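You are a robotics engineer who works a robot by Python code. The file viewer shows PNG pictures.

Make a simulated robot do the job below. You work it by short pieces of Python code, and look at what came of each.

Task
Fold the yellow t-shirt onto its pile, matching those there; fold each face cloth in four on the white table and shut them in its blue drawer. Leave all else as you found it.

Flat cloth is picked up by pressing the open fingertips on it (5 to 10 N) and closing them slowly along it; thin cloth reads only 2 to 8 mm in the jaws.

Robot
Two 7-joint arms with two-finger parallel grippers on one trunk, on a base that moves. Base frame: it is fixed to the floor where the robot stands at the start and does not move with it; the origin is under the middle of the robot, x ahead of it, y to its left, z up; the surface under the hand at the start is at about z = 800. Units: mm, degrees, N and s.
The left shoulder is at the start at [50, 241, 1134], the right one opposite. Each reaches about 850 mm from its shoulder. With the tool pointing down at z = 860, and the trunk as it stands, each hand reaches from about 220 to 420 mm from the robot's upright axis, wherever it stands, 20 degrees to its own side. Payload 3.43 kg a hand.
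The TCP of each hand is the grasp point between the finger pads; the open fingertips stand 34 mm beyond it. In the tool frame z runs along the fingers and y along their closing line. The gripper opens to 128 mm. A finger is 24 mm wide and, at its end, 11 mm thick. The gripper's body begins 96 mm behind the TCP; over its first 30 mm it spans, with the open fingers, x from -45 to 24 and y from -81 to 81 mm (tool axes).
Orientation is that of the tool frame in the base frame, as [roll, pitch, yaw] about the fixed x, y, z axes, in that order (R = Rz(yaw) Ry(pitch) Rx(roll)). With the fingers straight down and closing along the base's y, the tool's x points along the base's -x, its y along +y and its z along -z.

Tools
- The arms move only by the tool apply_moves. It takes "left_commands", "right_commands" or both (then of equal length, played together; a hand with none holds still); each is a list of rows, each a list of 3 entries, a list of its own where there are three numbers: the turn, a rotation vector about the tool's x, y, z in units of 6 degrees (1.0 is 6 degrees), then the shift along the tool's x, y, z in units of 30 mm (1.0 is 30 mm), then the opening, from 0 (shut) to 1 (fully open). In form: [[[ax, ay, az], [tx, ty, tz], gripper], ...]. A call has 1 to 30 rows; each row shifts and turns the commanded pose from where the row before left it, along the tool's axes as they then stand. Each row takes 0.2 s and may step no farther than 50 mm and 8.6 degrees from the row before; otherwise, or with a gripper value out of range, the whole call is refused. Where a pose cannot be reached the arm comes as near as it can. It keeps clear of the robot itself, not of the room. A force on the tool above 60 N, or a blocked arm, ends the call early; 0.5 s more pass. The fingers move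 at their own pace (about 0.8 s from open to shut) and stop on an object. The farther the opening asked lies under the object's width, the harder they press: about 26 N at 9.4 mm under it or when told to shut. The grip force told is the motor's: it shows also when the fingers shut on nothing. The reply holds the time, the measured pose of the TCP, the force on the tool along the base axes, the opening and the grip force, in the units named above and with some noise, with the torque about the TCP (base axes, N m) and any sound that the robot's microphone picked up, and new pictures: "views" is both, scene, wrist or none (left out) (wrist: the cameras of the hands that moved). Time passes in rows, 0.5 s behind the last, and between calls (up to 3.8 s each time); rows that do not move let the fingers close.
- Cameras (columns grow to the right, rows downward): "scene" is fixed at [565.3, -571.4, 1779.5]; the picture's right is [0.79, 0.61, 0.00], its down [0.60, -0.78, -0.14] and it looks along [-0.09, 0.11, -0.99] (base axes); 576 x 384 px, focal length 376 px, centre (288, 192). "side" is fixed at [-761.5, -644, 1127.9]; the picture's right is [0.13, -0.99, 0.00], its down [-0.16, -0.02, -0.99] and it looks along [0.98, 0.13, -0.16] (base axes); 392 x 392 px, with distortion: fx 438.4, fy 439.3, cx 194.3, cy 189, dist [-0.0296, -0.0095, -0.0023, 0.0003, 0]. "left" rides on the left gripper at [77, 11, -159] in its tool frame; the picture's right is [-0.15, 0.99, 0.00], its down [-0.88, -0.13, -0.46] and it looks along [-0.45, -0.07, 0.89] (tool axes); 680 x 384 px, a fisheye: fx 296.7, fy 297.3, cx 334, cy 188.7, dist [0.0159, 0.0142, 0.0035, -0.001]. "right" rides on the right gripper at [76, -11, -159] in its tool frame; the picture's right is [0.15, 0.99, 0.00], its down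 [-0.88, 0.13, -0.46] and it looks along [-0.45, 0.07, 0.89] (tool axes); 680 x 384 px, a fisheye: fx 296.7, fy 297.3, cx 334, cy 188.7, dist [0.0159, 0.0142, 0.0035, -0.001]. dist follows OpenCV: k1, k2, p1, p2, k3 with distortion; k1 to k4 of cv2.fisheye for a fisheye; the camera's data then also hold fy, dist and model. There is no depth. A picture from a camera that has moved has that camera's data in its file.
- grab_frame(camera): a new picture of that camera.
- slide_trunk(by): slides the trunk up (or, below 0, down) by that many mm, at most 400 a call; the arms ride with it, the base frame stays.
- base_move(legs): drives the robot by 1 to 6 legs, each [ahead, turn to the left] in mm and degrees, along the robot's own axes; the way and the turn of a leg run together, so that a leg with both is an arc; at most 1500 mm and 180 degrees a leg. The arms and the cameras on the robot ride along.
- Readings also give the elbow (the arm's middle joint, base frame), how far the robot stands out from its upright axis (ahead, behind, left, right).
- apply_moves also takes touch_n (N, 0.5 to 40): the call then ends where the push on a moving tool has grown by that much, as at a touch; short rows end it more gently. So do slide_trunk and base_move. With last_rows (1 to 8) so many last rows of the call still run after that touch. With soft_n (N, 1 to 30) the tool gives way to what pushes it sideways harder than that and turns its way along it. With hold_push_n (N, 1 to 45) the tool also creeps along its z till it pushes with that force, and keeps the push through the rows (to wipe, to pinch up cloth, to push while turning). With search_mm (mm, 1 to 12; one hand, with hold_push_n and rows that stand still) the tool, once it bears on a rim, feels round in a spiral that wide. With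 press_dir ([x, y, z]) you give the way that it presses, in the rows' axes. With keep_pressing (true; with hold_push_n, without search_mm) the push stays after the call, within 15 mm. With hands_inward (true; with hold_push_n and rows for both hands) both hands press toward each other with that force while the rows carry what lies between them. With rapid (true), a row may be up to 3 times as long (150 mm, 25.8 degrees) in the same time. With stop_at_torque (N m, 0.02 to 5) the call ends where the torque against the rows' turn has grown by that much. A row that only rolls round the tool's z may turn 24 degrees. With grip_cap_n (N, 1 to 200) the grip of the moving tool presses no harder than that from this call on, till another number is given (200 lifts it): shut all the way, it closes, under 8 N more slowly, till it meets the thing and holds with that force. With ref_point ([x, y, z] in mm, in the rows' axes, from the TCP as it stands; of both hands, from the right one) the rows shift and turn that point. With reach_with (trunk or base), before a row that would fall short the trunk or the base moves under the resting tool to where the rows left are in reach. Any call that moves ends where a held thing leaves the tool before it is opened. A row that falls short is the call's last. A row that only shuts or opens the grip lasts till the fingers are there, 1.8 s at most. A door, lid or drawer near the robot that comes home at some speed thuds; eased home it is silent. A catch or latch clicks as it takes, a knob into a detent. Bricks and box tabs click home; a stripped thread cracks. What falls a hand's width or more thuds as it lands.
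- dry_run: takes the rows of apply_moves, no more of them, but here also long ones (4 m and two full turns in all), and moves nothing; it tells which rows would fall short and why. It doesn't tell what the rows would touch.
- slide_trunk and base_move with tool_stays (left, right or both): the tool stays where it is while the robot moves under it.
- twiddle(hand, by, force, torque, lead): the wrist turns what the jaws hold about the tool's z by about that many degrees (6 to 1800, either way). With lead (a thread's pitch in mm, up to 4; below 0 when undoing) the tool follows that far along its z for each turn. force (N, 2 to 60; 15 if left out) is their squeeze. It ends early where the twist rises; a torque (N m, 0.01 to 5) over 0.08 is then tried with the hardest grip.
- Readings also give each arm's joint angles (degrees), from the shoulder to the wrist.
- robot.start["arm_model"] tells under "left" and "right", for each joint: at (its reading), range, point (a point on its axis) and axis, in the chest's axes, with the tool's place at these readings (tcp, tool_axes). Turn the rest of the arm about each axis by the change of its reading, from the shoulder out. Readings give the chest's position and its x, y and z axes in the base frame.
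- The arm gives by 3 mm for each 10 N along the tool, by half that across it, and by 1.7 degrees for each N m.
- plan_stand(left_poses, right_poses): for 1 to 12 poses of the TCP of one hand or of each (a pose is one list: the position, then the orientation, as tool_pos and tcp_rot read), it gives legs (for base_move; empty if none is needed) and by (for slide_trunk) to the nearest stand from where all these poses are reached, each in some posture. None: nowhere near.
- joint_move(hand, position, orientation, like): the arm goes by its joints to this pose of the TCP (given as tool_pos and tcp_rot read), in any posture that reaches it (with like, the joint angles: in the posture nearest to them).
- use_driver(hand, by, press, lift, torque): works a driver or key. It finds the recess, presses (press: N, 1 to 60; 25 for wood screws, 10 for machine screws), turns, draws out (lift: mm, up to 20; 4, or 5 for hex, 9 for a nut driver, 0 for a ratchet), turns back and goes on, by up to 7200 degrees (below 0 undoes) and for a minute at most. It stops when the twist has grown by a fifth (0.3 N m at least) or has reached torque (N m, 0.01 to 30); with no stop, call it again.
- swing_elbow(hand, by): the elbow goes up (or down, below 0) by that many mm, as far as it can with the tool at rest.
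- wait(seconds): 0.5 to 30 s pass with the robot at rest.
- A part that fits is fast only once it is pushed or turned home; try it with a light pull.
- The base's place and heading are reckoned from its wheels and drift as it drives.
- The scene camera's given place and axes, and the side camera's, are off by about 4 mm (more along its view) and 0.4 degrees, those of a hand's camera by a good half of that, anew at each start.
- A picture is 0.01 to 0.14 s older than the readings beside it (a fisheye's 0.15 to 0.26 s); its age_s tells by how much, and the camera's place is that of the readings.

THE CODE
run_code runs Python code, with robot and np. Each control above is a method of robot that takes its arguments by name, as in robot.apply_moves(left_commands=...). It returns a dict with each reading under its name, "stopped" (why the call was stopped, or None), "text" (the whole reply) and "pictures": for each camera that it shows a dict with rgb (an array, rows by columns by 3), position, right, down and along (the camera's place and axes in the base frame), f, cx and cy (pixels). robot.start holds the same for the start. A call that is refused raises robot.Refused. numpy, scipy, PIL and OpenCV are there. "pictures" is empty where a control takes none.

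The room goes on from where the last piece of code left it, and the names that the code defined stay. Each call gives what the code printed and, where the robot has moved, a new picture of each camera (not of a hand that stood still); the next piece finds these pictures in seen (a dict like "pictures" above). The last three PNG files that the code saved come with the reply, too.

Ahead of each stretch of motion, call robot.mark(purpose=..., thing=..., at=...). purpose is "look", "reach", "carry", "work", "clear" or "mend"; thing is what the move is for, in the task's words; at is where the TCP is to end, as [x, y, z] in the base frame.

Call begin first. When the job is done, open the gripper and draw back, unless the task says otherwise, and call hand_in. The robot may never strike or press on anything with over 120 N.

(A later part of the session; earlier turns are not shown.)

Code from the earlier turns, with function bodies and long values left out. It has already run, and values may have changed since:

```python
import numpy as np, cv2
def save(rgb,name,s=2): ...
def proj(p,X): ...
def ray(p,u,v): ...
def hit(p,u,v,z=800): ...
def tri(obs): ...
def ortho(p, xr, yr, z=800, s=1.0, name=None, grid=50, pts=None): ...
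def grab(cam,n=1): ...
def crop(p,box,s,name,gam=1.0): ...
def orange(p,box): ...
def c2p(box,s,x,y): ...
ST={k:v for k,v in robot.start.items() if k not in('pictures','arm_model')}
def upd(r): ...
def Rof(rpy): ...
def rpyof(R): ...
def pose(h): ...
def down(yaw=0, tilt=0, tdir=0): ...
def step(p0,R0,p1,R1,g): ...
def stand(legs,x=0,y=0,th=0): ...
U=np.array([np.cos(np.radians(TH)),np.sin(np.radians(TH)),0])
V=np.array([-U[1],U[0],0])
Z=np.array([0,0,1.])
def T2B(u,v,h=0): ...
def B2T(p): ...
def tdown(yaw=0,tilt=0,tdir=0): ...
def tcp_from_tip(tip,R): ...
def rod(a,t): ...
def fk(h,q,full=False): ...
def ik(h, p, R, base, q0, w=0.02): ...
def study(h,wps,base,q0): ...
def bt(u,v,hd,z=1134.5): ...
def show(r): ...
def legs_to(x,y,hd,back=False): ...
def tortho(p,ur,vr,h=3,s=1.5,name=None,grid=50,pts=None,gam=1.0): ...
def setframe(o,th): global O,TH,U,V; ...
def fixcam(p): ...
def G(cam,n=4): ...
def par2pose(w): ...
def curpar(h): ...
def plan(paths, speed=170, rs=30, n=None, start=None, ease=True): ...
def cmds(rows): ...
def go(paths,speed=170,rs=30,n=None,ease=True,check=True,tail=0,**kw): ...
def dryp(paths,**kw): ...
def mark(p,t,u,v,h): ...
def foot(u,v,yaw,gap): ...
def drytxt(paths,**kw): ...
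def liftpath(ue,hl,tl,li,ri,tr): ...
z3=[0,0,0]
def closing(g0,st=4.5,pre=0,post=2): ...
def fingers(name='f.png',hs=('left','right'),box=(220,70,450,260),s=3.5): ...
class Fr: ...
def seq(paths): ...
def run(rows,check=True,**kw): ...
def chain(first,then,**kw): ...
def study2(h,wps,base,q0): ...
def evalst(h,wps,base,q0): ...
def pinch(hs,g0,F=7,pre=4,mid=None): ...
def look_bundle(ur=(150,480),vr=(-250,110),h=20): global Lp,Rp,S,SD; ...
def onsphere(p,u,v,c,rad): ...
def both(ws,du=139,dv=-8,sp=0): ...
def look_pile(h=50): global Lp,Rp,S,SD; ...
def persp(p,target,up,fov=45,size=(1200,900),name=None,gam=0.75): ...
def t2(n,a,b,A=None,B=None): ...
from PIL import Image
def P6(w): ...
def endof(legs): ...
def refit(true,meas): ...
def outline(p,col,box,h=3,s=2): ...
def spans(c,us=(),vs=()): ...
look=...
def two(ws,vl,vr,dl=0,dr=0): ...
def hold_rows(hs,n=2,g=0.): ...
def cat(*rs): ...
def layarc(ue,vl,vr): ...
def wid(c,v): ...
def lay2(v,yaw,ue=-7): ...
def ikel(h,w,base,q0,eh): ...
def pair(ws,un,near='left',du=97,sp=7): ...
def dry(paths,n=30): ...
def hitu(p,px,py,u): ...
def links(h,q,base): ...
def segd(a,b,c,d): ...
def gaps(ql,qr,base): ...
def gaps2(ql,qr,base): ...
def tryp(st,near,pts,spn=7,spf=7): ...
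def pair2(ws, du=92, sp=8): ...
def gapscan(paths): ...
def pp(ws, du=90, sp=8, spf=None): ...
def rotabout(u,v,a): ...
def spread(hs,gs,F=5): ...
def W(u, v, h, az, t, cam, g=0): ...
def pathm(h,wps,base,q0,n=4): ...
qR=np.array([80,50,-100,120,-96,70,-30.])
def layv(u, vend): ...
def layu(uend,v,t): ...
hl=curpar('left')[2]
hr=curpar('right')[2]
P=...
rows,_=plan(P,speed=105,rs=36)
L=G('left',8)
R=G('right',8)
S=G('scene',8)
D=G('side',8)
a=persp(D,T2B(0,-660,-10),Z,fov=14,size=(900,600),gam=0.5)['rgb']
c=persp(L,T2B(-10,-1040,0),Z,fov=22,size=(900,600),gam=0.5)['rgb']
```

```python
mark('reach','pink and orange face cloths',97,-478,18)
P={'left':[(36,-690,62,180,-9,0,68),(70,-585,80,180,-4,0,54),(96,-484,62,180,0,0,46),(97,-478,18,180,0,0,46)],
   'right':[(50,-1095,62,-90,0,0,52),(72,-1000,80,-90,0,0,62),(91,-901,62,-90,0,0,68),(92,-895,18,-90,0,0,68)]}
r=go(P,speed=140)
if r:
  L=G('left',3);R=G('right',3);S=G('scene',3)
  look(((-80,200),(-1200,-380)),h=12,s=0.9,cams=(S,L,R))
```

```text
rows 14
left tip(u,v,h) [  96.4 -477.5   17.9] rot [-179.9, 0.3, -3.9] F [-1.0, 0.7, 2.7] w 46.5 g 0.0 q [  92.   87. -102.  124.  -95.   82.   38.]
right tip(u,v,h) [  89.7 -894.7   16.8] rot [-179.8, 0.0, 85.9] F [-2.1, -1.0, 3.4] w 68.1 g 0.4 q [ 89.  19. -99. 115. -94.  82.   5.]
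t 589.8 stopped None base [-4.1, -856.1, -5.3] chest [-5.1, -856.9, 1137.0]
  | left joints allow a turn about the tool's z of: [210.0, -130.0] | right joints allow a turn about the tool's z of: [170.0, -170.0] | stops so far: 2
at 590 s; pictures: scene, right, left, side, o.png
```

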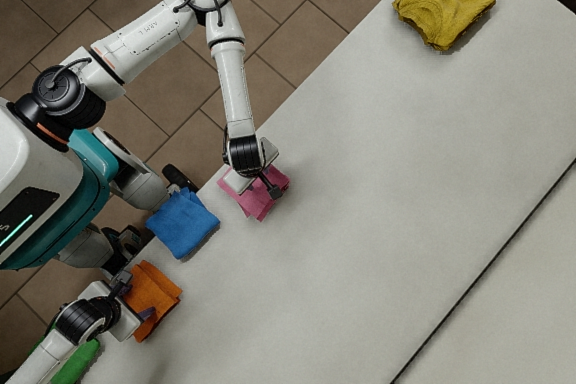

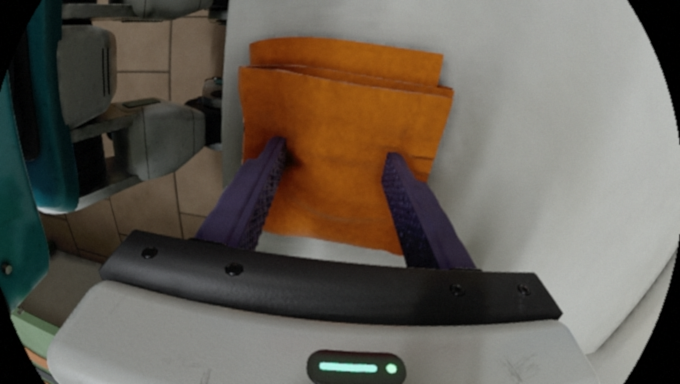

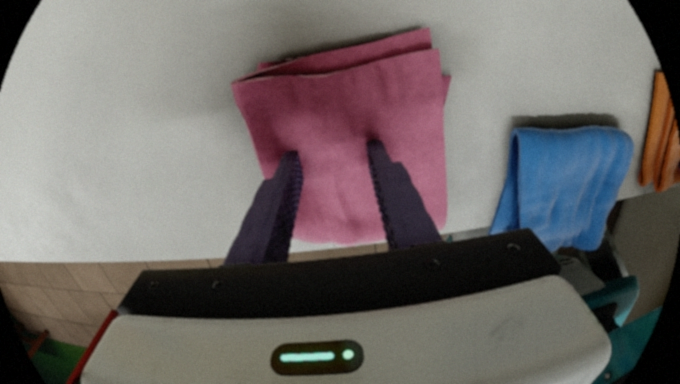

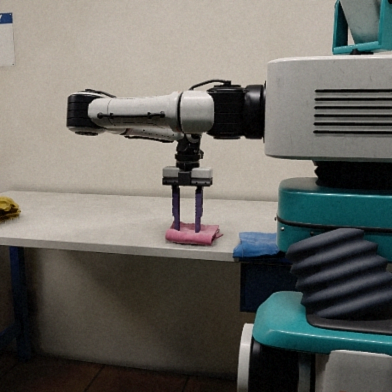

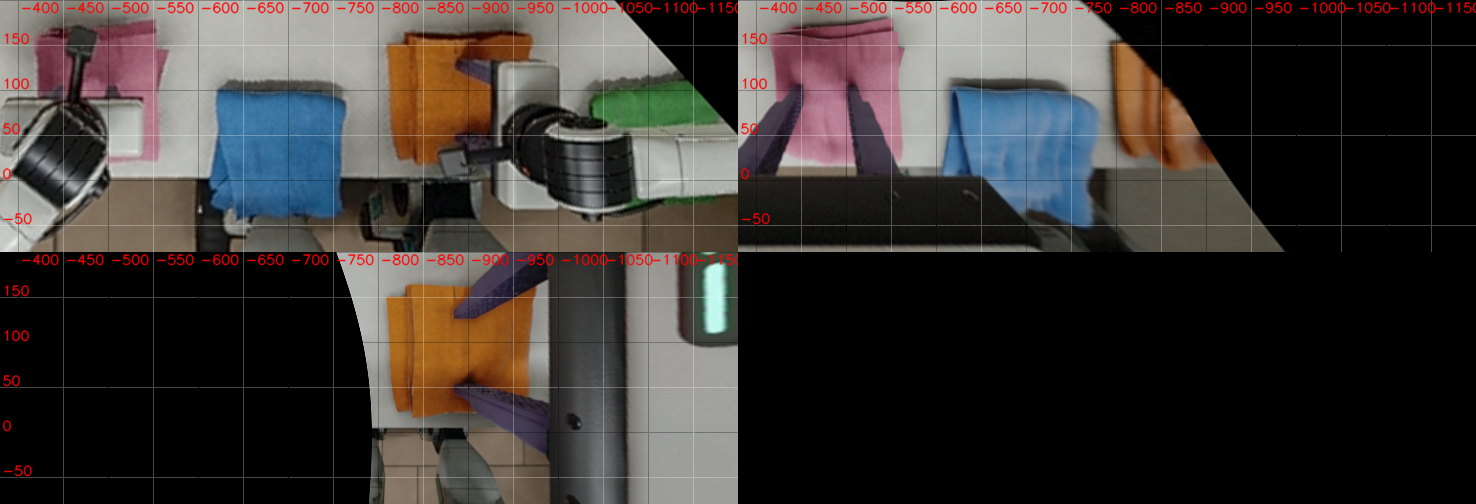

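```python
mark('carry','pink and orange face cloths',46,-495,16)
hl=curpar('left')[2];hr=curpar('right')[2]
P={'left':[(97,-482,hl,150,0,0,46),(88,-490,hl,115,0,0,46),(68,-494,hl,94,0,0,46),(46,-495,hl,90,0,0,46)],
   'right':[(92,-900,hr,-60,0,0,68),(84,-909,hr,-25,0,0,68),(62,-918,hr,-4,0,0,68),(39,-920,hr,0,0,0,68)]}
rows,_=plan(P,speed=90,rs=36)
rows=cat({'left':[[z3,z3,46/128]]*2,'right':[[z3,z3,68/128]]*2},rows)
r=run(rows,hold_push_n=5)
L=G('left',3);R=G('right',3);S=G('scene',3)
look(((-80,200),(-1200,-380)),h=8,s=0.9,cams=(S,L,R))
```

```text
rows 18
left tip(u,v,h) [  48.3 -495.    14.8] rot [-179.5, 0.1, -94.2] F [2.1, -0.3, 4.8] w 46.5 g 0.0 q [ 85.  94. -98. 135. -99.  81. -47.]
right tip(u,v,h) [  41.  -919.9   15. ] rot [179.8, 0.6, 176.1] F [1.9, 0.6, 3.8] w 68.1 g 0.2 q [  90.   23. -102.  128.  -97.   81.  -76.]
t 593.7 stopped None base [-4.1, -856.1, -5.3] chest [-5.1, -857.0, 1136.9]
  | left joints allow a turn about the tool's z of: [120.0, -220.0] | right joints allow a turn about the tool's z of: [250.0, -90.0] | stops so far: 2
at 594 s; pictures: scene, right, left, side, o.png
```

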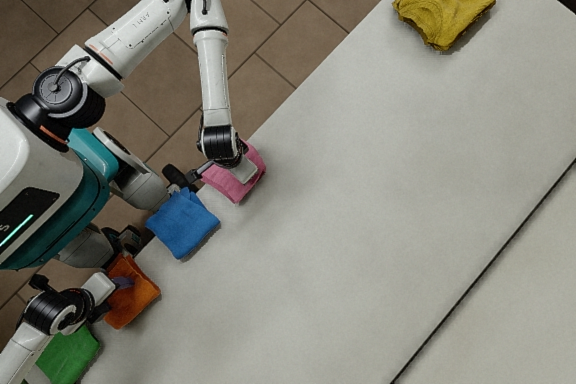

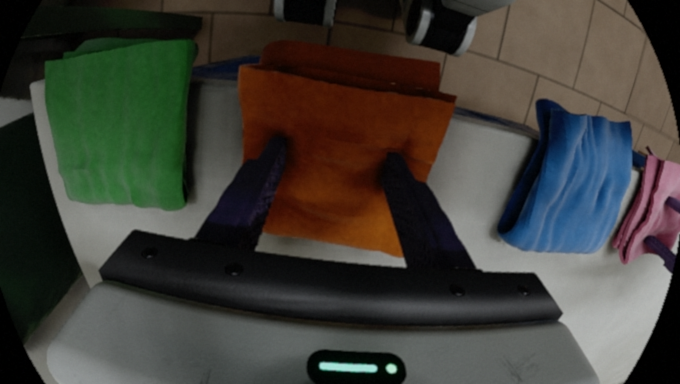

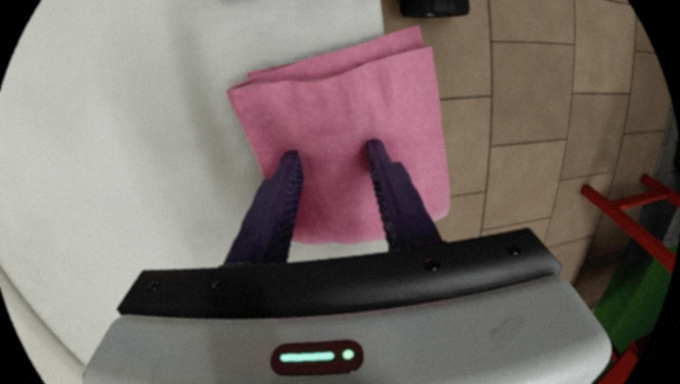

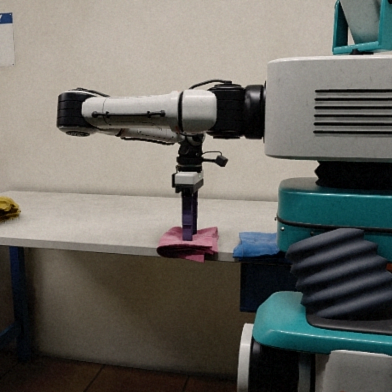

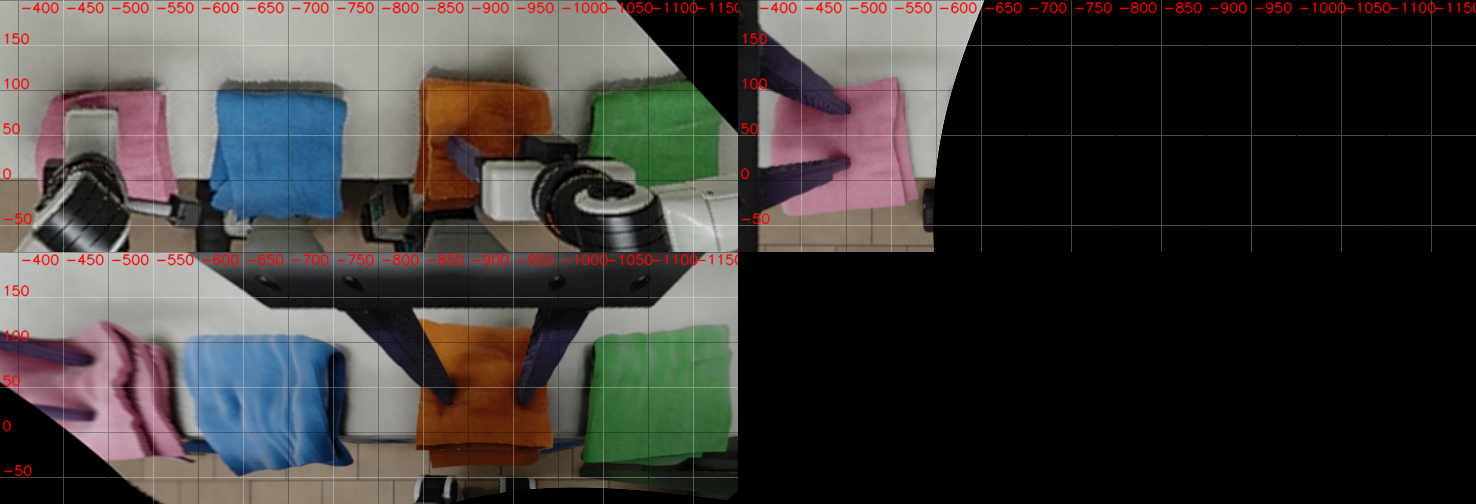

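```python
def R2par(tip,Rm):
    z=Rm[:,2]; t=np.degrees(np.arccos(np.clip(-z[2],-1,1))); d=np.arctan2(z@V,z@U)
    D=tdown(0,t,np.degrees(d)).T@Rm; return np.r_[tip,-np.degrees(np.arctan2(D[1,0],D[0,0])),t*np.cos(d),t*np.sin(d)]
def HB(u,v,h,th,ph,g,dep=17,cam=-1):
    # bar point (u,v,h) lies dep behind the tips; jaws close across a bar that runs along v
    th,ph=np.radians([th,ph]); z=np.sin(th)*np.cos(ph)*U+np.sin(ph)*V-np.cos(th)*np.cos(ph)*Z
    y=-cam*(np.cos(th)*U+np.sin(th)*Z); x=np.cross(y,z); Rm=np.c_[x,y,z]
    tip=np.array([u,v,h])+dep*np.array([z@U,z@V,z[2]])
    return tuple(R2par(tip,Rm))+(g,)
print(np.round(HB(-25,-900,-92,50,25,28),1))
def lay(uend,v,az,tend):
    c,s=np.cos(np.radians(az)),np.sin(np.radians(az))
    return [W(uend+85,v+15,10,az,35,-1),W(uend+75,v+15,-50,az,40,-1),W(uend+38,v+8,-100,az,32,-1),W(uend,v,-130,az,tend,-1)]
for bu,dz in((-580,0),(-580,-90),(-610,0),(-610,-90)):
    b2=bt(bu,-859,-1.3,1134.5+dz); print('---',bu,dz)
    print('pull',*pathm('right',[HB(-100,-930,-30,40,25,0),HB(-25,-905,-92,50,25,0),HB(-130,-905,-92,32,25,0),HB(-240,-905,-92,12,22,0),HB(-345,-905,-92,-8,18,0)],b2,qR,2))
    for nm,v,az in(('green',-1090,25),('orange',-920,35),('pink~',-1218,10)):
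        print(nm,*pathm('right',[W(-60,v-20,60,az,30,-1),W(-40,v-15,-35,az,55,-1),W(-3,v,7,az,55,-1),W(-70,v,40,az,40,-1)],b2,qR,2))
    for az in(25,35):
        print(az,'back ',*pathm('right',lay(-115,-1020,az,30),b2,qR,2),' front',*pathm('right',lay(-260,-1020,az,14),b2,qR,2))
```

```text
[ -13.2 -892.8 -101.9  -78.2   46.4   28.3   28. ]
--- -580 0
pull   0/ 6   0/ 0   0/ 3   0/13   0/19 [  15.   28.  -53.  125. -135.   96.  -23.]
green   0/29   0/ 6   0/14   0/21 [  46.   67.  -58.  123. -128.   56.  -59.]
orange   0/33   0/ 1   0/ 8   0/19 [  53.   39.  -64.  119. -138.   70.  -55.]
pink~   0/33   0/ 0   0/11   0/24 [  24.   78.  -35.  120. -125.   51.  -57.]
25 back    0/34   0/17   0/19   0/15 [  62.   49. -102.  111. -149.   49.  -31.]  front   0/ 4   1/ 0   2/ 0   0/ 7 [  20.   46.  -60.  128. -150.   84.  -49.]
35 back    0/36   0/28   0/29   0/23 [  64.   51. -103.  109. -141.   41.  -46.]  front   0/ 6   0/ 3   0/ 4   0/13 [  43.   53.  -85.  128. -142.   72.  -47.]
--- -580 -90
pull   0/18   0/ 0   0/10   0/13   0/ 9 [  54.   37.  -78.  135. -110.   83.    2.]
green   0/29   0/16   0/23   0/18 [  84.   71.  -83.  126. -112.   58.  -56.]
orange   0/33   0/11   0/17   0/23 [  82.   43.  -80.  121. -120.   67.  -45.]
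pink~   0/34   0/11   0/19   0/22 [  86.   85.  -86.  122. -110.   55.  -58.]
25 back    0/30   0/26   0/26   0/22 [  75.   53. -102.  122. -137.   56.  -33.]  front   3/ 0  12/ 0  11/ 0   0/ 1 [  97.   46. -127.  139. -127.   62.  -14.]
35 back    0/33   0/30   0/29   0/24 [  75.   56. -101.  120. -129.   50.  -50.]  front   0/ 2   1/ 0   1/ 0   0/ 2 [  76.   55. -104.  139. -126.   71.  -37.]
--- -610 0
pull   0/11   0/ 0   0/ 7   0/19   0/24 [  28.   32.  -62.  120. -126.   88.  -19.]
green   0/36   0/11   0/18   0/27 [  57.   64.  -69.  117. -125.   53.  -60.]
orange   0/40   0/ 6   0/12   0/23 [  60.   39.  -71.  112. -134.   64.  -55.]
pink~   0/40   0/ 4   0/14   0/30 [  41.   75.  -51.  114. -124.   51.  -59.]
25 back    0/40   0/22   0/24   0/20 [  65.   46. -103.  105. -144.   46.  -33.]  front   0/ 9   0/ 0   0/ 2   0/14 [  52.   50.  -92.  124. -140.   70.  -35.]
35 back    0/44   0/35   0/35   0/29 [  66.   48. -103.  103. -135.   39.  -51.]  front   0/12   0/ 8   0/ 9   0/18 [  52.   51.  -92.  123. -137.   67.  -47.]
--- -610 -90
pull   0/23   0/ 4   0/14   0/18   0/15 [  60.   38.  -81.  129. -106.   80.   -2.]
green   0/36   0/22   0/28   0/25 [  86.   67.  -85.  119. -110.   56.  -59.]
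orange   0/40   0/15   0/21   0/29 [  85.   41.  -84.  115. -118.   63.  -48.]
pink~   0/40   0/17   0/24   0/28 [  86.   80.  -85.  116. -110.   56.  -59.]
25 back    0/37   0/33   0/33   0/28 [  76.   51. -101.  116. -132.   54.  -37.]  front   0/ 5   0/ 3   0/ 3   0/ 6 [  76.   52. -101.  134. -125.   73.  -29.]
35 back    0/40   0/37   0/36   0/31 [  76.   53. -100.  113. -125.   48.  -54.]  front   0/ 8   0/ 6   0/ 5   0/ 8 [  77.   54. -102.  133. -122.   69.  -41.]
at 594 s; pictures: none, as the robot has not moved
```

```python
L=G('left',4);R=G('right',4)
st=robot.start['pictures']; print(st.keys(), np.round(B2T(np.array(D['position']))), np.round(B2T([0,0,800])))
ims=[tortho(p,(-1500,100),(-1700,300),-800,0.3,None,250,gam=0.6) for p in (L,R,st['left'],st['right'])]
Image.fromarray(np.vstack([np.hstack(ims[:2]),np.hstack(ims[2:])])).save('a.png')
Image.fromarray(np.hstack([cv2.resize(st['side']['rgb'],None,fx=1.5,fy=1.5),cv2.resize(G('side')['rgb'],None,fx=1.5,fy=1.5)])).save('b.png')
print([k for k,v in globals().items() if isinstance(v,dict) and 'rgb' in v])
```

```text
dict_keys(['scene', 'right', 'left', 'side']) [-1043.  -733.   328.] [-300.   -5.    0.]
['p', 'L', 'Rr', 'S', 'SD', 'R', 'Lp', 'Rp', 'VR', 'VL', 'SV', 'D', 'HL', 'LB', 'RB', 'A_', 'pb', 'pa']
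at 594 s; pictures: a.png, b.png
```

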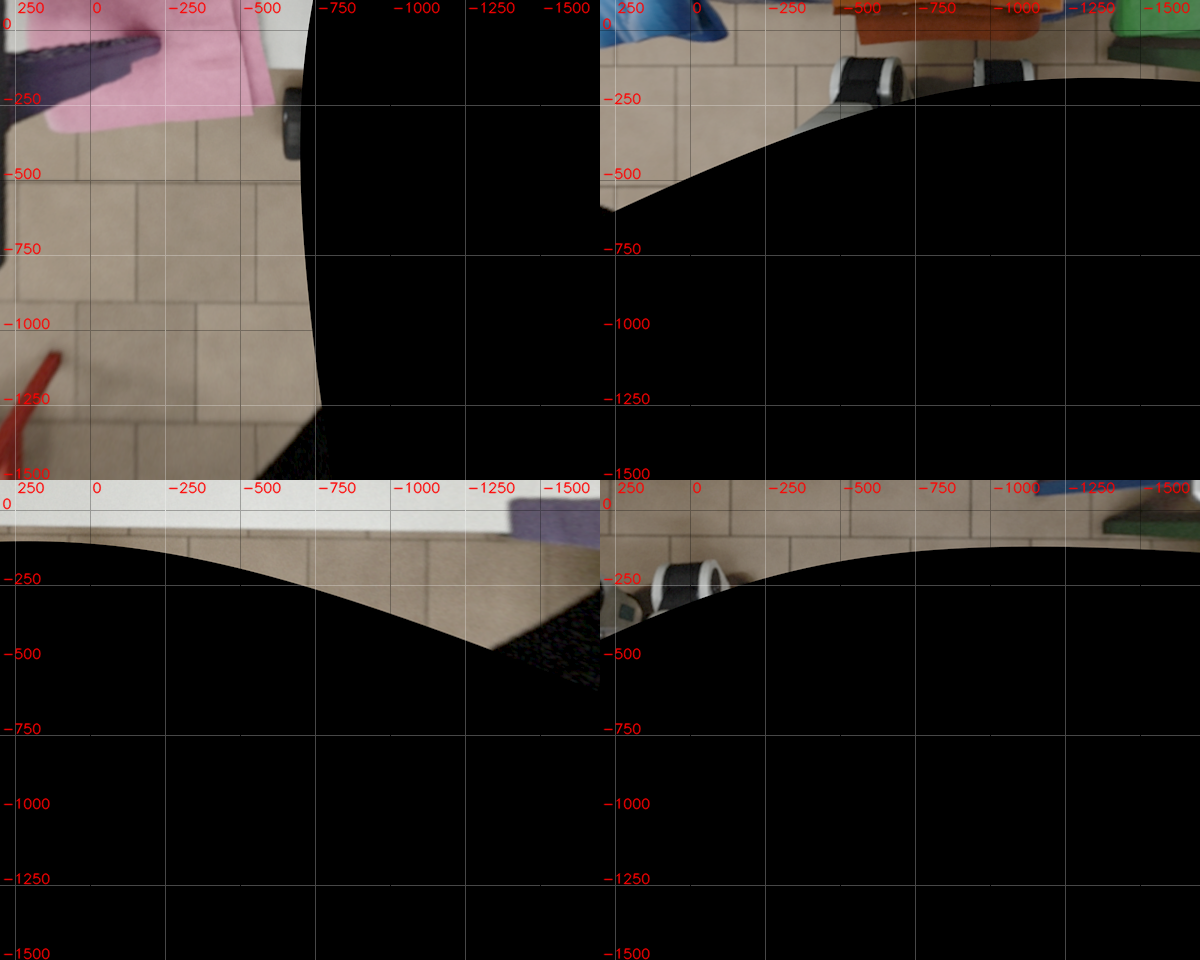

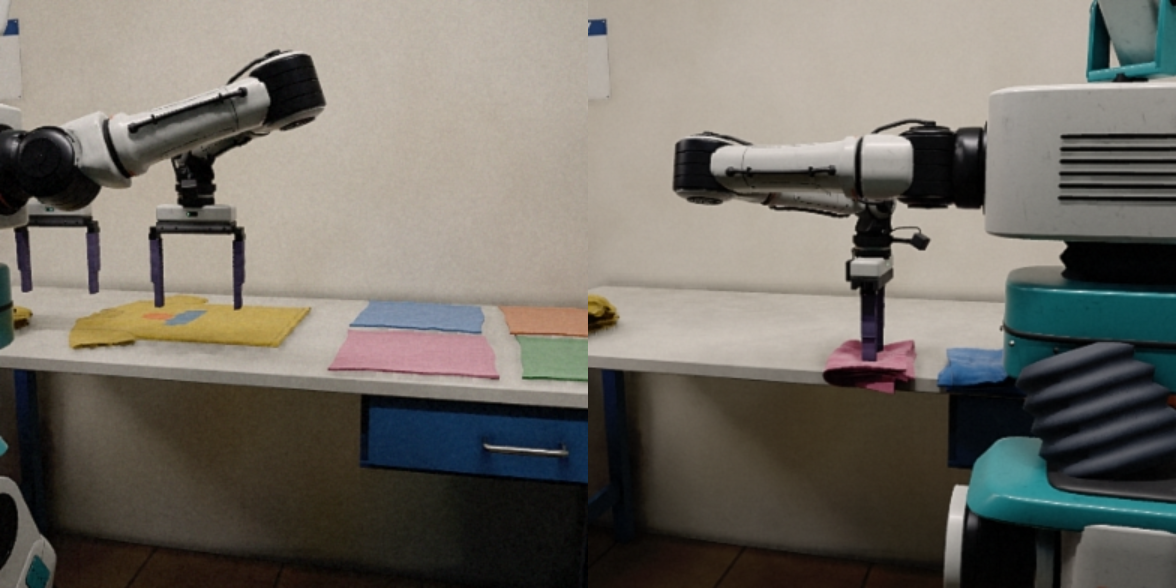

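```python
mark('clear','face cloths',120,-990,135)
P={'left':[(50,-495,55,90,0,0,50),(90,-510,110,85,3,0,70),(130,-520,135,80,8,-3,80)],
   'right':[(42,-921,55,-3,0,0,66),(85,-960,110,-42,3,2,48),(130,-990,135,-76,8,6,32)]}
r=go(P,speed=120,rs=40)
L=G('left',3);R=G('right',3);S=G('scene',3)
ims=[tortho(p,(-1500,100),(-1700,300),-800,0.3,None,250,gam=0.6) for p in (L,R)]
Image.fromarray(np.hstack(ims)).save('a.png')
tortho(S,(-80,200),(-1200,-380),8,1.6,'b.png',50,gam=0.8);
```

```text
rows 15
left tip(u,v,h) [ 128.7 -519.8  132.7] rot [-171.9, -1.7, -103.8] F [-2.1, 0.2, -0.4] w 78.3 g 0.1 q [ 95.  84. -82. 126. -85.  92. -56.]
right tip(u,v,h) [ 129.8 -989.9  132.7] rot [171.6, -3.7, 100.3] F [-3.0, -0.7, 0.9] w 32.1 g 0.1 q [103.  44. -91. 126. -84.  84. -23.]
t 597.9 stopped None base [-4.1, -856.1, -5.3] chest [-4.9, -856.9, 1137.2]
  | left joints allow a turn about the tool's z of: [110.0, -220.0] | right joints allow a turn about the tool's z of: [200.0, -150.0] | stops so far: 2
at 598 s; pictures: scene, right, left, side, a.png, b.png
```

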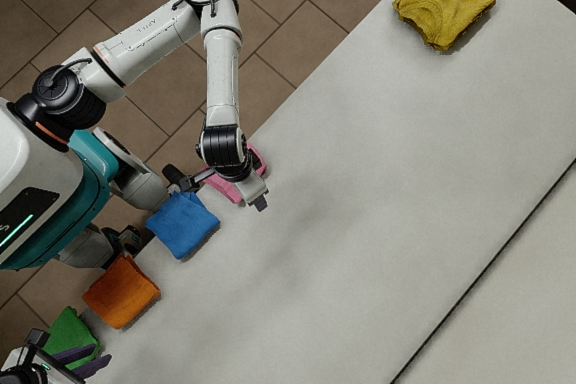

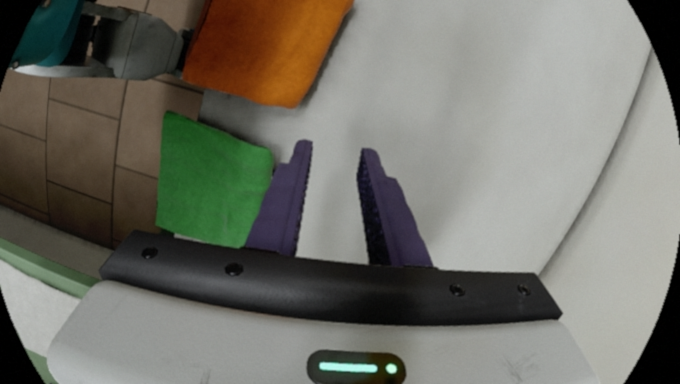

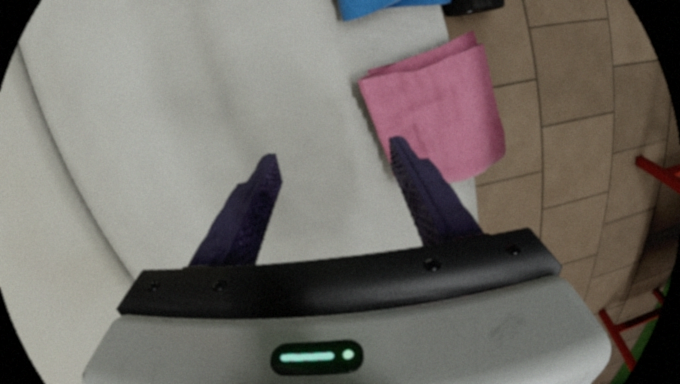

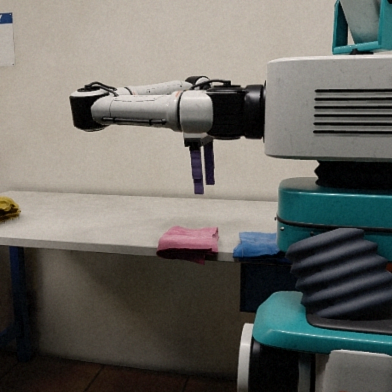

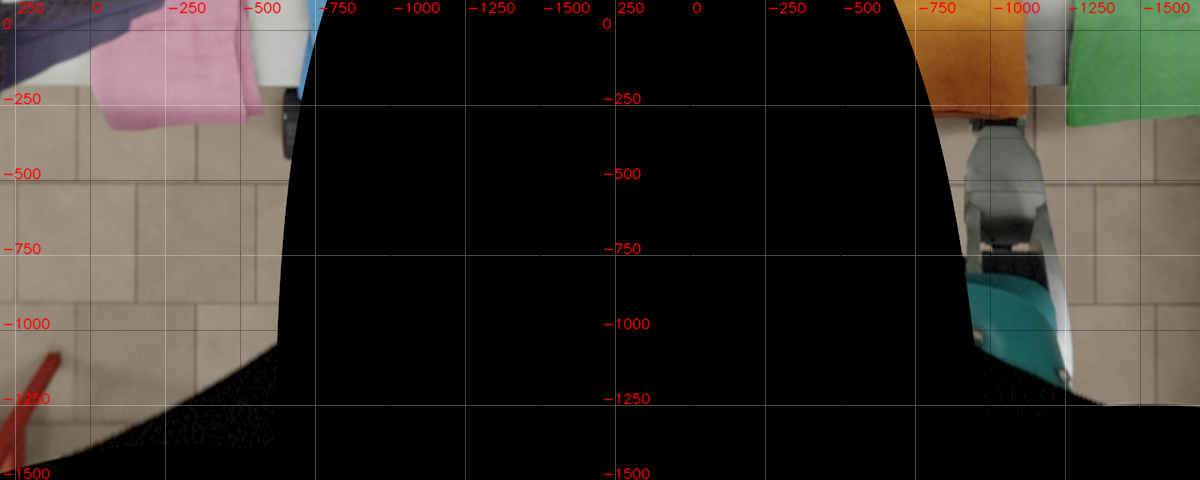

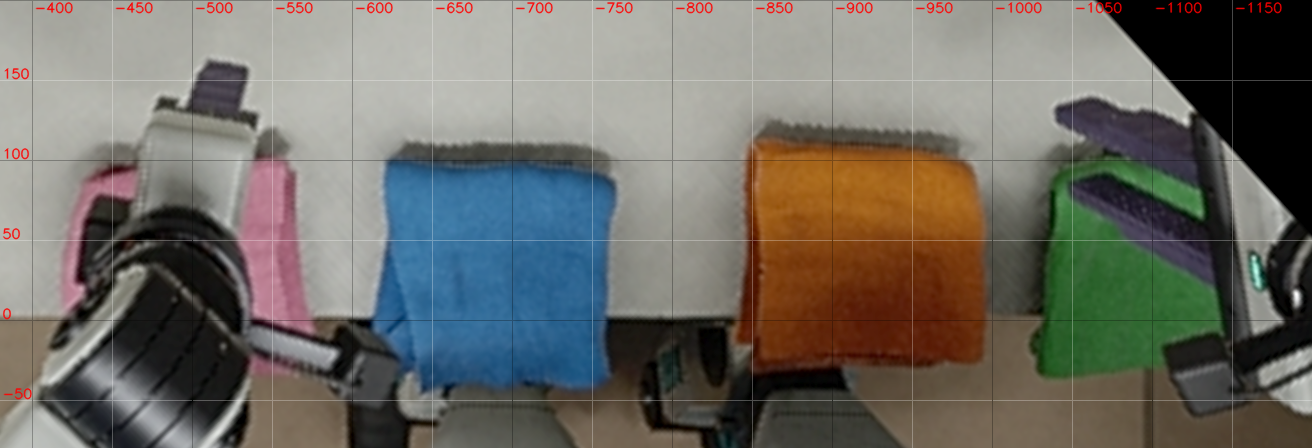

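```python
mark('reach','blue drawer',-260,-985,135)
r=upd(robot.base_move(legs=[[-395,0]])); show(r); print(endof([]))
r=upd(robot.wait(seconds=1))
L=G('left',3);R=G('right',3);S=G('scene',3)
print(np.round(B2T(np.array(ST['right_elbow']))),np.round(B2T(np.array(ST['left_elbow']))),ST['stands out'])
look(((-200,200),(-1250,-380)),h=0,s=0.8,cams=(S,L,R))
```

```text
left tip(u,v,h) [-278.  -511.3  133.4] rot [-171.7, -1.6, -103.7] F [-0.9, 1.5, 1.0] w 78.3 g 0.0 q [ 95.  84. -82. 127. -85.  92. -56.]
right tip(u,v,h) [-276.2 -981.4  133.5] rot [171.4, -3.7, 100.3] F [-2.9, -0.2, 0.5] w 32.1 g 0.1 q [103.  44. -91. 126. -84.  84. -23.]
t 600.2 stopped None base [-409.8, -818.4, -5.4] chest [-409.9, -820.1, 1137.2]
  | stops so far: 2
[-651.2 -850.4   -1.3]
[ -378. -1300.   388.] [-539. -307.  344.] [430.0, 280.0, 610.0, 500.0]
at 601 s; pictures: scene, right, left, side, o.png
```

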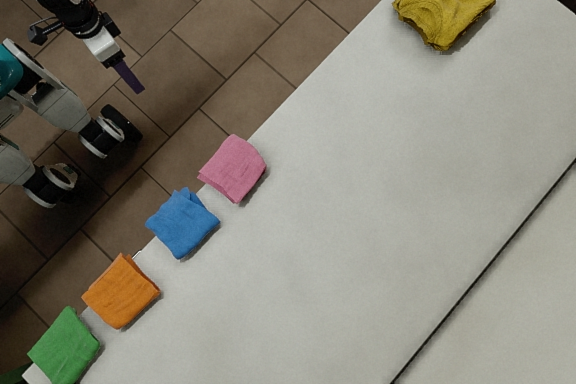

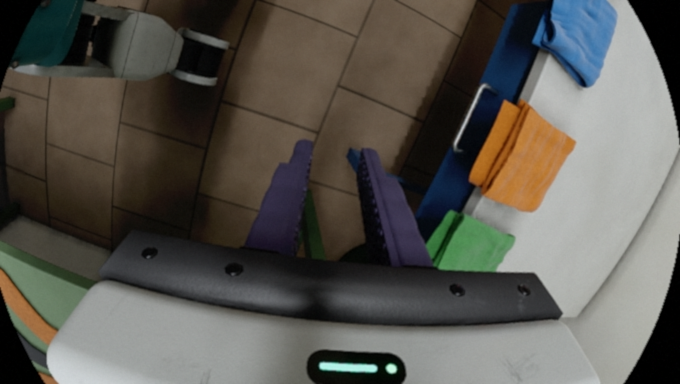

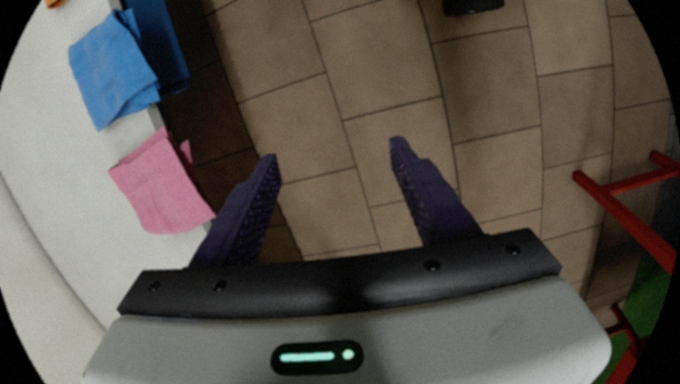

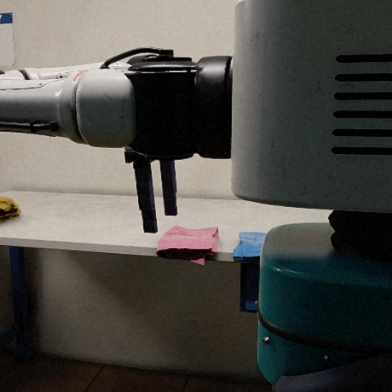

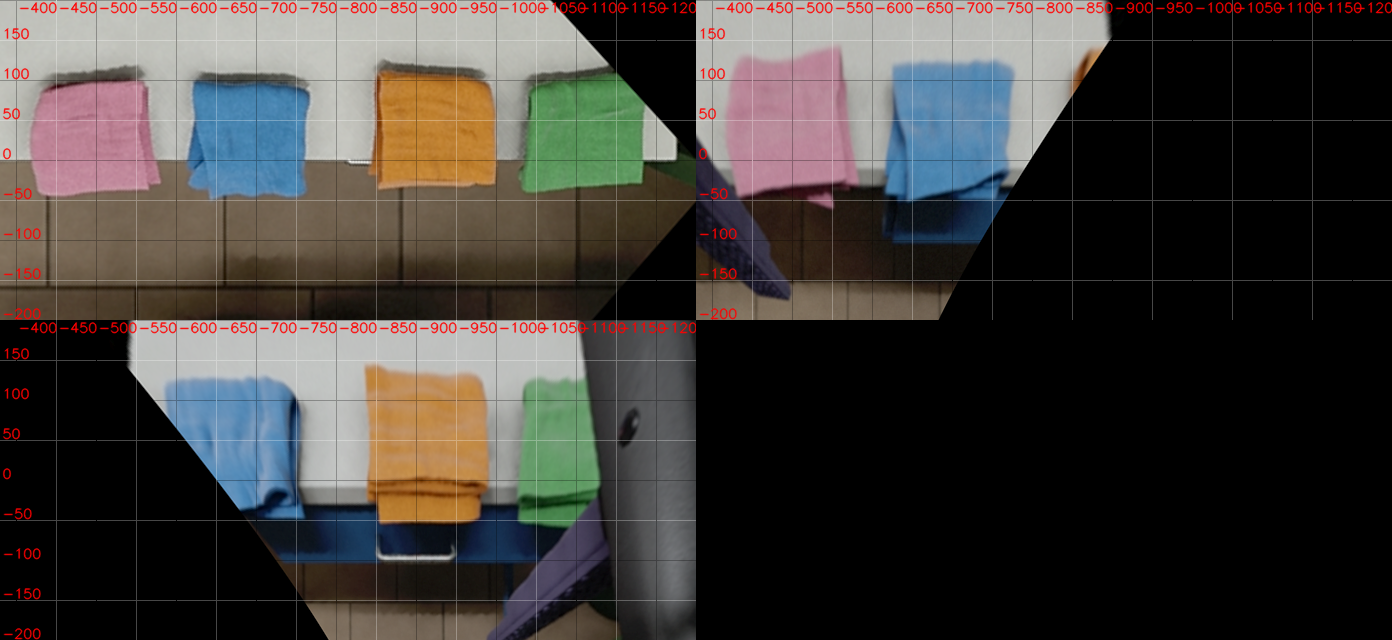

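```python
for dz in(0,-80):
    b2=bt(*endof([]),1137+dz); print('---',dz)
    print('pull',*pathm('right',[tuple(curpar('right')),HB(-100,-930,-30,40,25,0),HB(-25,-905,-92,50,25,0),HB(-130,-905,-92,32,25,0),HB(-240,-905,-92,12,22,0),HB(-345,-905,-92,-5,18,0)],b2,ST['right_joint angles'],2))
    for nm,v,az in(('green',-1090,25),('orange',-920,30),('pink~',-1210,10),('blue~',-1010,25)):
        print(nm,*pathm('right',[W(-60,v-20,60,az,30,-1),W(-40,v-15,-35,az,55,-1),W(-3,v,7,az,55,-1),W(-70,v,40,az,40,-1)],b2,qR,2))
    for az in(10,25):
        print(az,'back ',*pathm('right',lay(-115,-1020,az,30),b2,qR,2),' front',*pathm('right',lay(-260,-1020,az,14),b2,qR,2))
R=G('right',8);L=G('left',8)
PR=persp(R,T2B(0,-900,-40),Z,fov=50,size=(1200,900),name='a.png',gam=0.55)
PL=persp(L,T2B(0,-590,-30),Z,fov=50,size=(1200,900),name='b.png',gam=0.55)
```

```text
--- 0
Traceback (most recent call last):
  File "code184", line 3, in <module>
    print('pull',*pathm('right',[tuple(curpar('right')),HB(-100,-930,-30,40,25,0),HB(-25,-905,-92,50,25,0),HB(-130,-905,-92,32,25,0),HB(-240,-905,-92,12,22,0),HB(-345,-905,-92,-5,18,0)],b2,ST['right_joint angles'],2))
                  ~~~~~^^^^^^^^^^^^^^^^^^^^^^^^^^^^^^^^^^^^^^^^^^^^^^^^^^^^^^^^^^^^^^^^^^^^^^^^^^^^^^^^^^^^^^^^^^^^^^^^^^^^^^^^^^^^^^^^^^^^^^^^^^^^^^^^^^^^^^^^^^^^^^^^^^^^^^^^^^^^^^^^^^^^^^^^^^^^^^^^^^^^^^^^^^^^^^^^^
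  File "code173", line 4, in pathm
    q=np.array(q0,float); out=[]; w=np.array(wps,float)[:,:6]
                                    ~~~~~~~~^^^^^^^^^^^
ValueError: setting an array element with a sequence. The requested array has an inhomogeneous shape after 1 dimensions. The detected shape was (6,) + inhomogeneous part.
at 601 s; pictures: none, as the robot has not moved
```

```python
for dz in(0,-80):
    b2=bt(*endof([]),1137+dz); print('---',dz)
    print('pull',*pathm('right',[tuple(curpar('right'))+(0,),HB(-100,-930,-30,40,25,0),HB(-25,-905,-92,50,25,0),HB(-130,-905,-92,32,25,0),HB(-240,-905,-92,12,22,0),HB(-345,-905,-92,-5,18,0)],b2,ST['right_joint angles'],2))
    for nm,v,az in(('green',-1090,25),('orange',-920,30),('pink~',-1210,10),('blue~',-1010,25)):
        print(nm,*pathm('right',[W(-60,v-20,60,az,30,-1),W(-40,v-15,-35,az,55,-1),W(-3,v,7,az,55,-1),W(-70,v,40,az,40,-1)],b2,qR,2))
    for az in(10,25):
        print(az,'back ',*pathm('right',lay(-115,-1020,az,30),b2,qR,2),' front',*pathm('right',lay(-260,-1020,az,14),b2,qR,2))
R=G('right',8);L=G('left',8)
PR=persp(R,T2B(0,-900,-40),Z,fov=50,size=(1200,900),name='a.png',gam=0.55)
PL=persp(L,T2B(0,-590,-30),Z,fov=50,size=(1200,900),name='b.png',gam=0.55)
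```

```text
--- 0
pull   0/19   0/17   0/ 5   0/14   0/28   0/28 [  43.   36.  -76.  116. -119.   76.  -18.]
green   0/47   0/19   0/25   0/37 [  71.   61.  -82.  107. -119.   47.  -63.]
orange   0/49   0/ 5   0/10   0/23 [  63.   36.  -72.  104. -134.   63.  -53.]
pink~   0/50   0/12   0/18   0/34 [  57.   70.  -66.  105. -121.   49.  -61.]
blue~   0/45   0/ 7   0/13   0/26 [  60.   48.  -69.  108. -131.   60.  -56.]
10 back    0/36   0/18   0/21   0/20 [  68.   39. -105.   98. -144.   51.  -18.]  front   0/16   0/ 1   0/ 2   0/18 [  73.   43. -113.  117. -133.   63.  -13.]
25 back    0/47   0/29   0/31   0/28 [  67.   43. -103.   96. -136.   41.  -41.]  front   0/18   0/ 6   0/ 8   0/21 [  59.   48.  -95.  116. -133.   66.  -39.]
--- -80
pull   0/23   0/22   0/ 9   0/20   0/27   0/20 [  66.   39.  -87.  124. -105.   73.   -7.]
green   0/47   0/30   0/36   0/35 [  84.   63.  -85.  109. -108.   54.  -65.]
orange   0/48   0/13   0/19   0/34 [  84.   38.  -84.  107. -120.   62.  -47.]
pink~   0/49   0/21   0/28   0/37 [  84.   73.  -85.  107. -110.   54.  -61.]
blue~   0/45   0/16   0/21   0/33 [  83.   51.  -83.  111. -117.   60.  -51.]
10 back    0/45   0/28   0/31   0/29 [  77.   43. -103.  107. -135.   58.  -21.]  front   0/12   0/10   0/11   0/14 [  79.   48. -105.  126. -123.   72.  -16.]
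25 back    0/48   0/39   0/40   0/36 [  76.   48. -101.  106. -128.   49.  -44.]  front   0/14   0/12   0/12   0/15 [  77.   51. -102.  125. -121.   68.  -35.]
at 601 s; pictures: a.png, b.png
```

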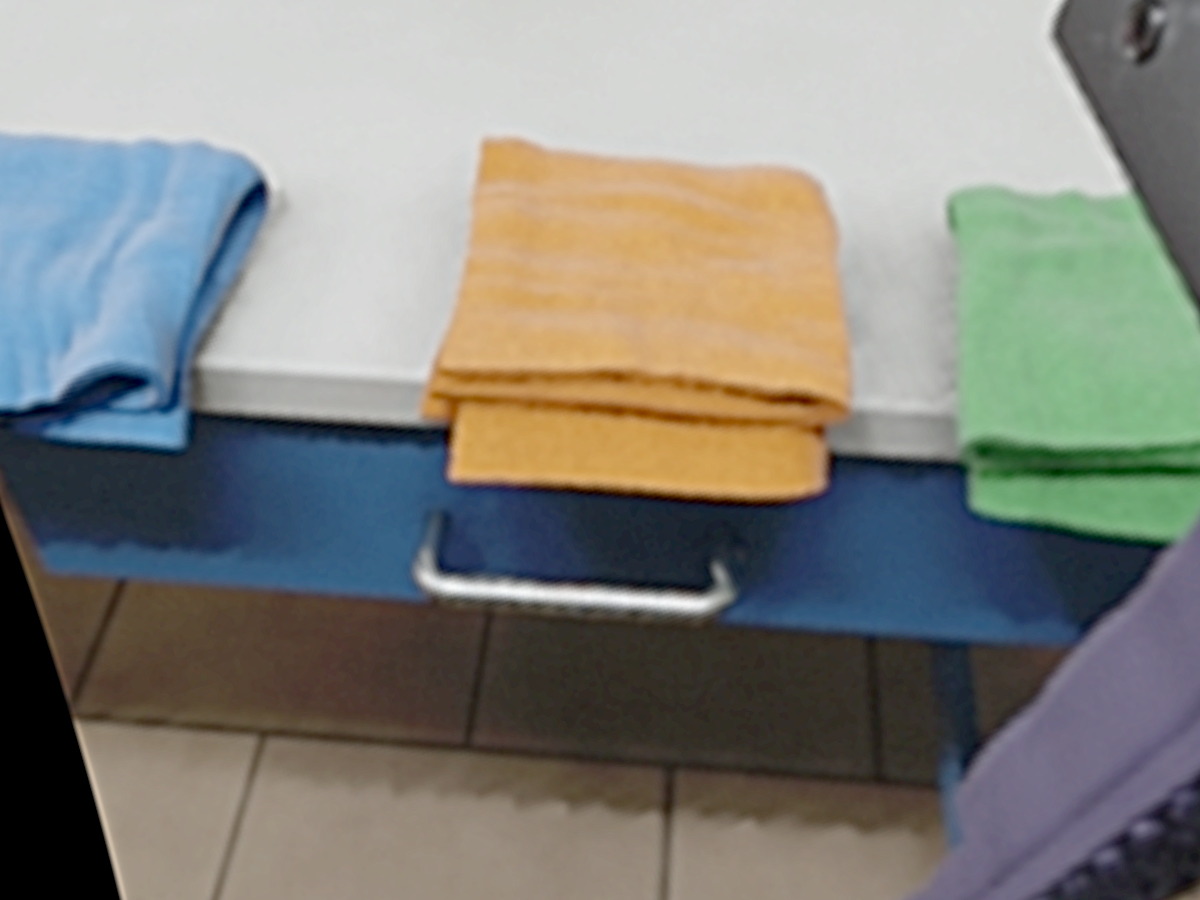

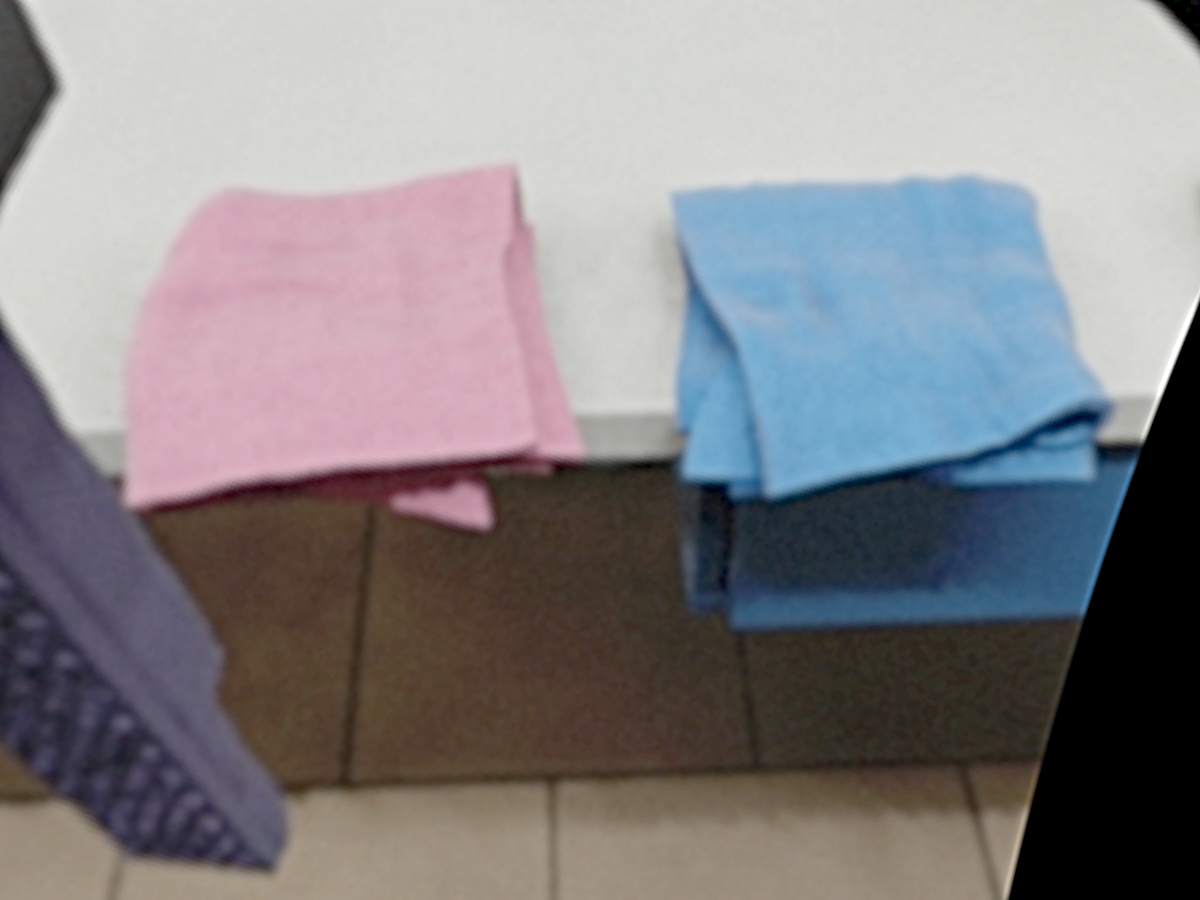

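```python
for P_,pts in((PR,[(300,371),(900,411)]),(PL,[(100,432),(620,413),(1130,397)])):
    print([np.round(B2T(hit(P_,x,y,800))) for x,y in pts])
print('handle',[np.round(B2T(hit(PR,x,y,708))) for x,y in[(425,578),(575,596),(725,603)]], 'roots',[np.round(B2T(hit(PR,x,y,708))) for x,y in[(440,518),(720,545)]])
PR0=PR
mark('reach','blue drawer handle',-95,-930,-60)
r=upd(robot.slide_trunk(by=-80)); show(r)
r=go({'right':[HB(-190,-960,10,28,16,32),HB(-105,-930,-50,48,24,32)]},speed=150,rs=30)
R=G('right',8)
PR=persp(R,T2B(-10,-900,-60),Z,fov=60,size=(1200,900),name='a.png',gam=0.55)
```

```text
[array([  -7., -791.,    0.]), array([   -8., -1007.,     0.])]
[array([ -11., -416.,    0.]), array([ -10., -597.,    0.]), array([ -11., -779.,    0.])]
handle [array([ -29., -832.,  -92.]), array([ -32., -893.,  -92.]), array([ -30., -952.,  -92.])] roots [array([   2., -833.,  -92.]), array([  -1., -950.,  -92.])]
left tip(u,v,h) [-277.  -511.3   53.8] rot [-171.9, -1.6, -103.7] F [-1.4, 0.4, 0.0] w 78.3 g 0.1 q [ 91.  84. -78. 127. -85.  93. -56.]
right tip(u,v,h) [-275.  -981.2   53.5] rot [171.5, -3.7, 100.3] F [-1.6, -0.5, -1.8] w 32.1 g 0.0 q [102.  44. -91. 126. -84.  84. -23.]
t 602.7 stopped None base [-409.8, -818.4, -5.4] chest [-408.5, -820.1, 1059.1]
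  | stops so far: 2
rows 10
left tip(u,v,h) [-276.9 -511.3   52.7] rot [-171.9, -1.6, -103.7] F [-1.5, 0.8, -0.2] w 78.3 g 0.1 q [ 91.  84. -78. 126. -85.  93. -56.]
right tip(u,v,h) [ -93.1 -922.2  -61.4] rot [129.6, -15.6, 104.3] F [-2.1, -0.3, 1.8] w 32.1 g 0.1 q [  72.   44.  -98.  114. -159.   43.   -3.]
t 605.0 stopped None base [-409.8, -818.4, -5.4] chest [-408.2, -820.0, 1057.7]
  | right joints allow a turn about the tool's z of: [260.0, -180.0] | stops so far: 2
at 605 s; pictures: scene, right, left, side, a.png
```

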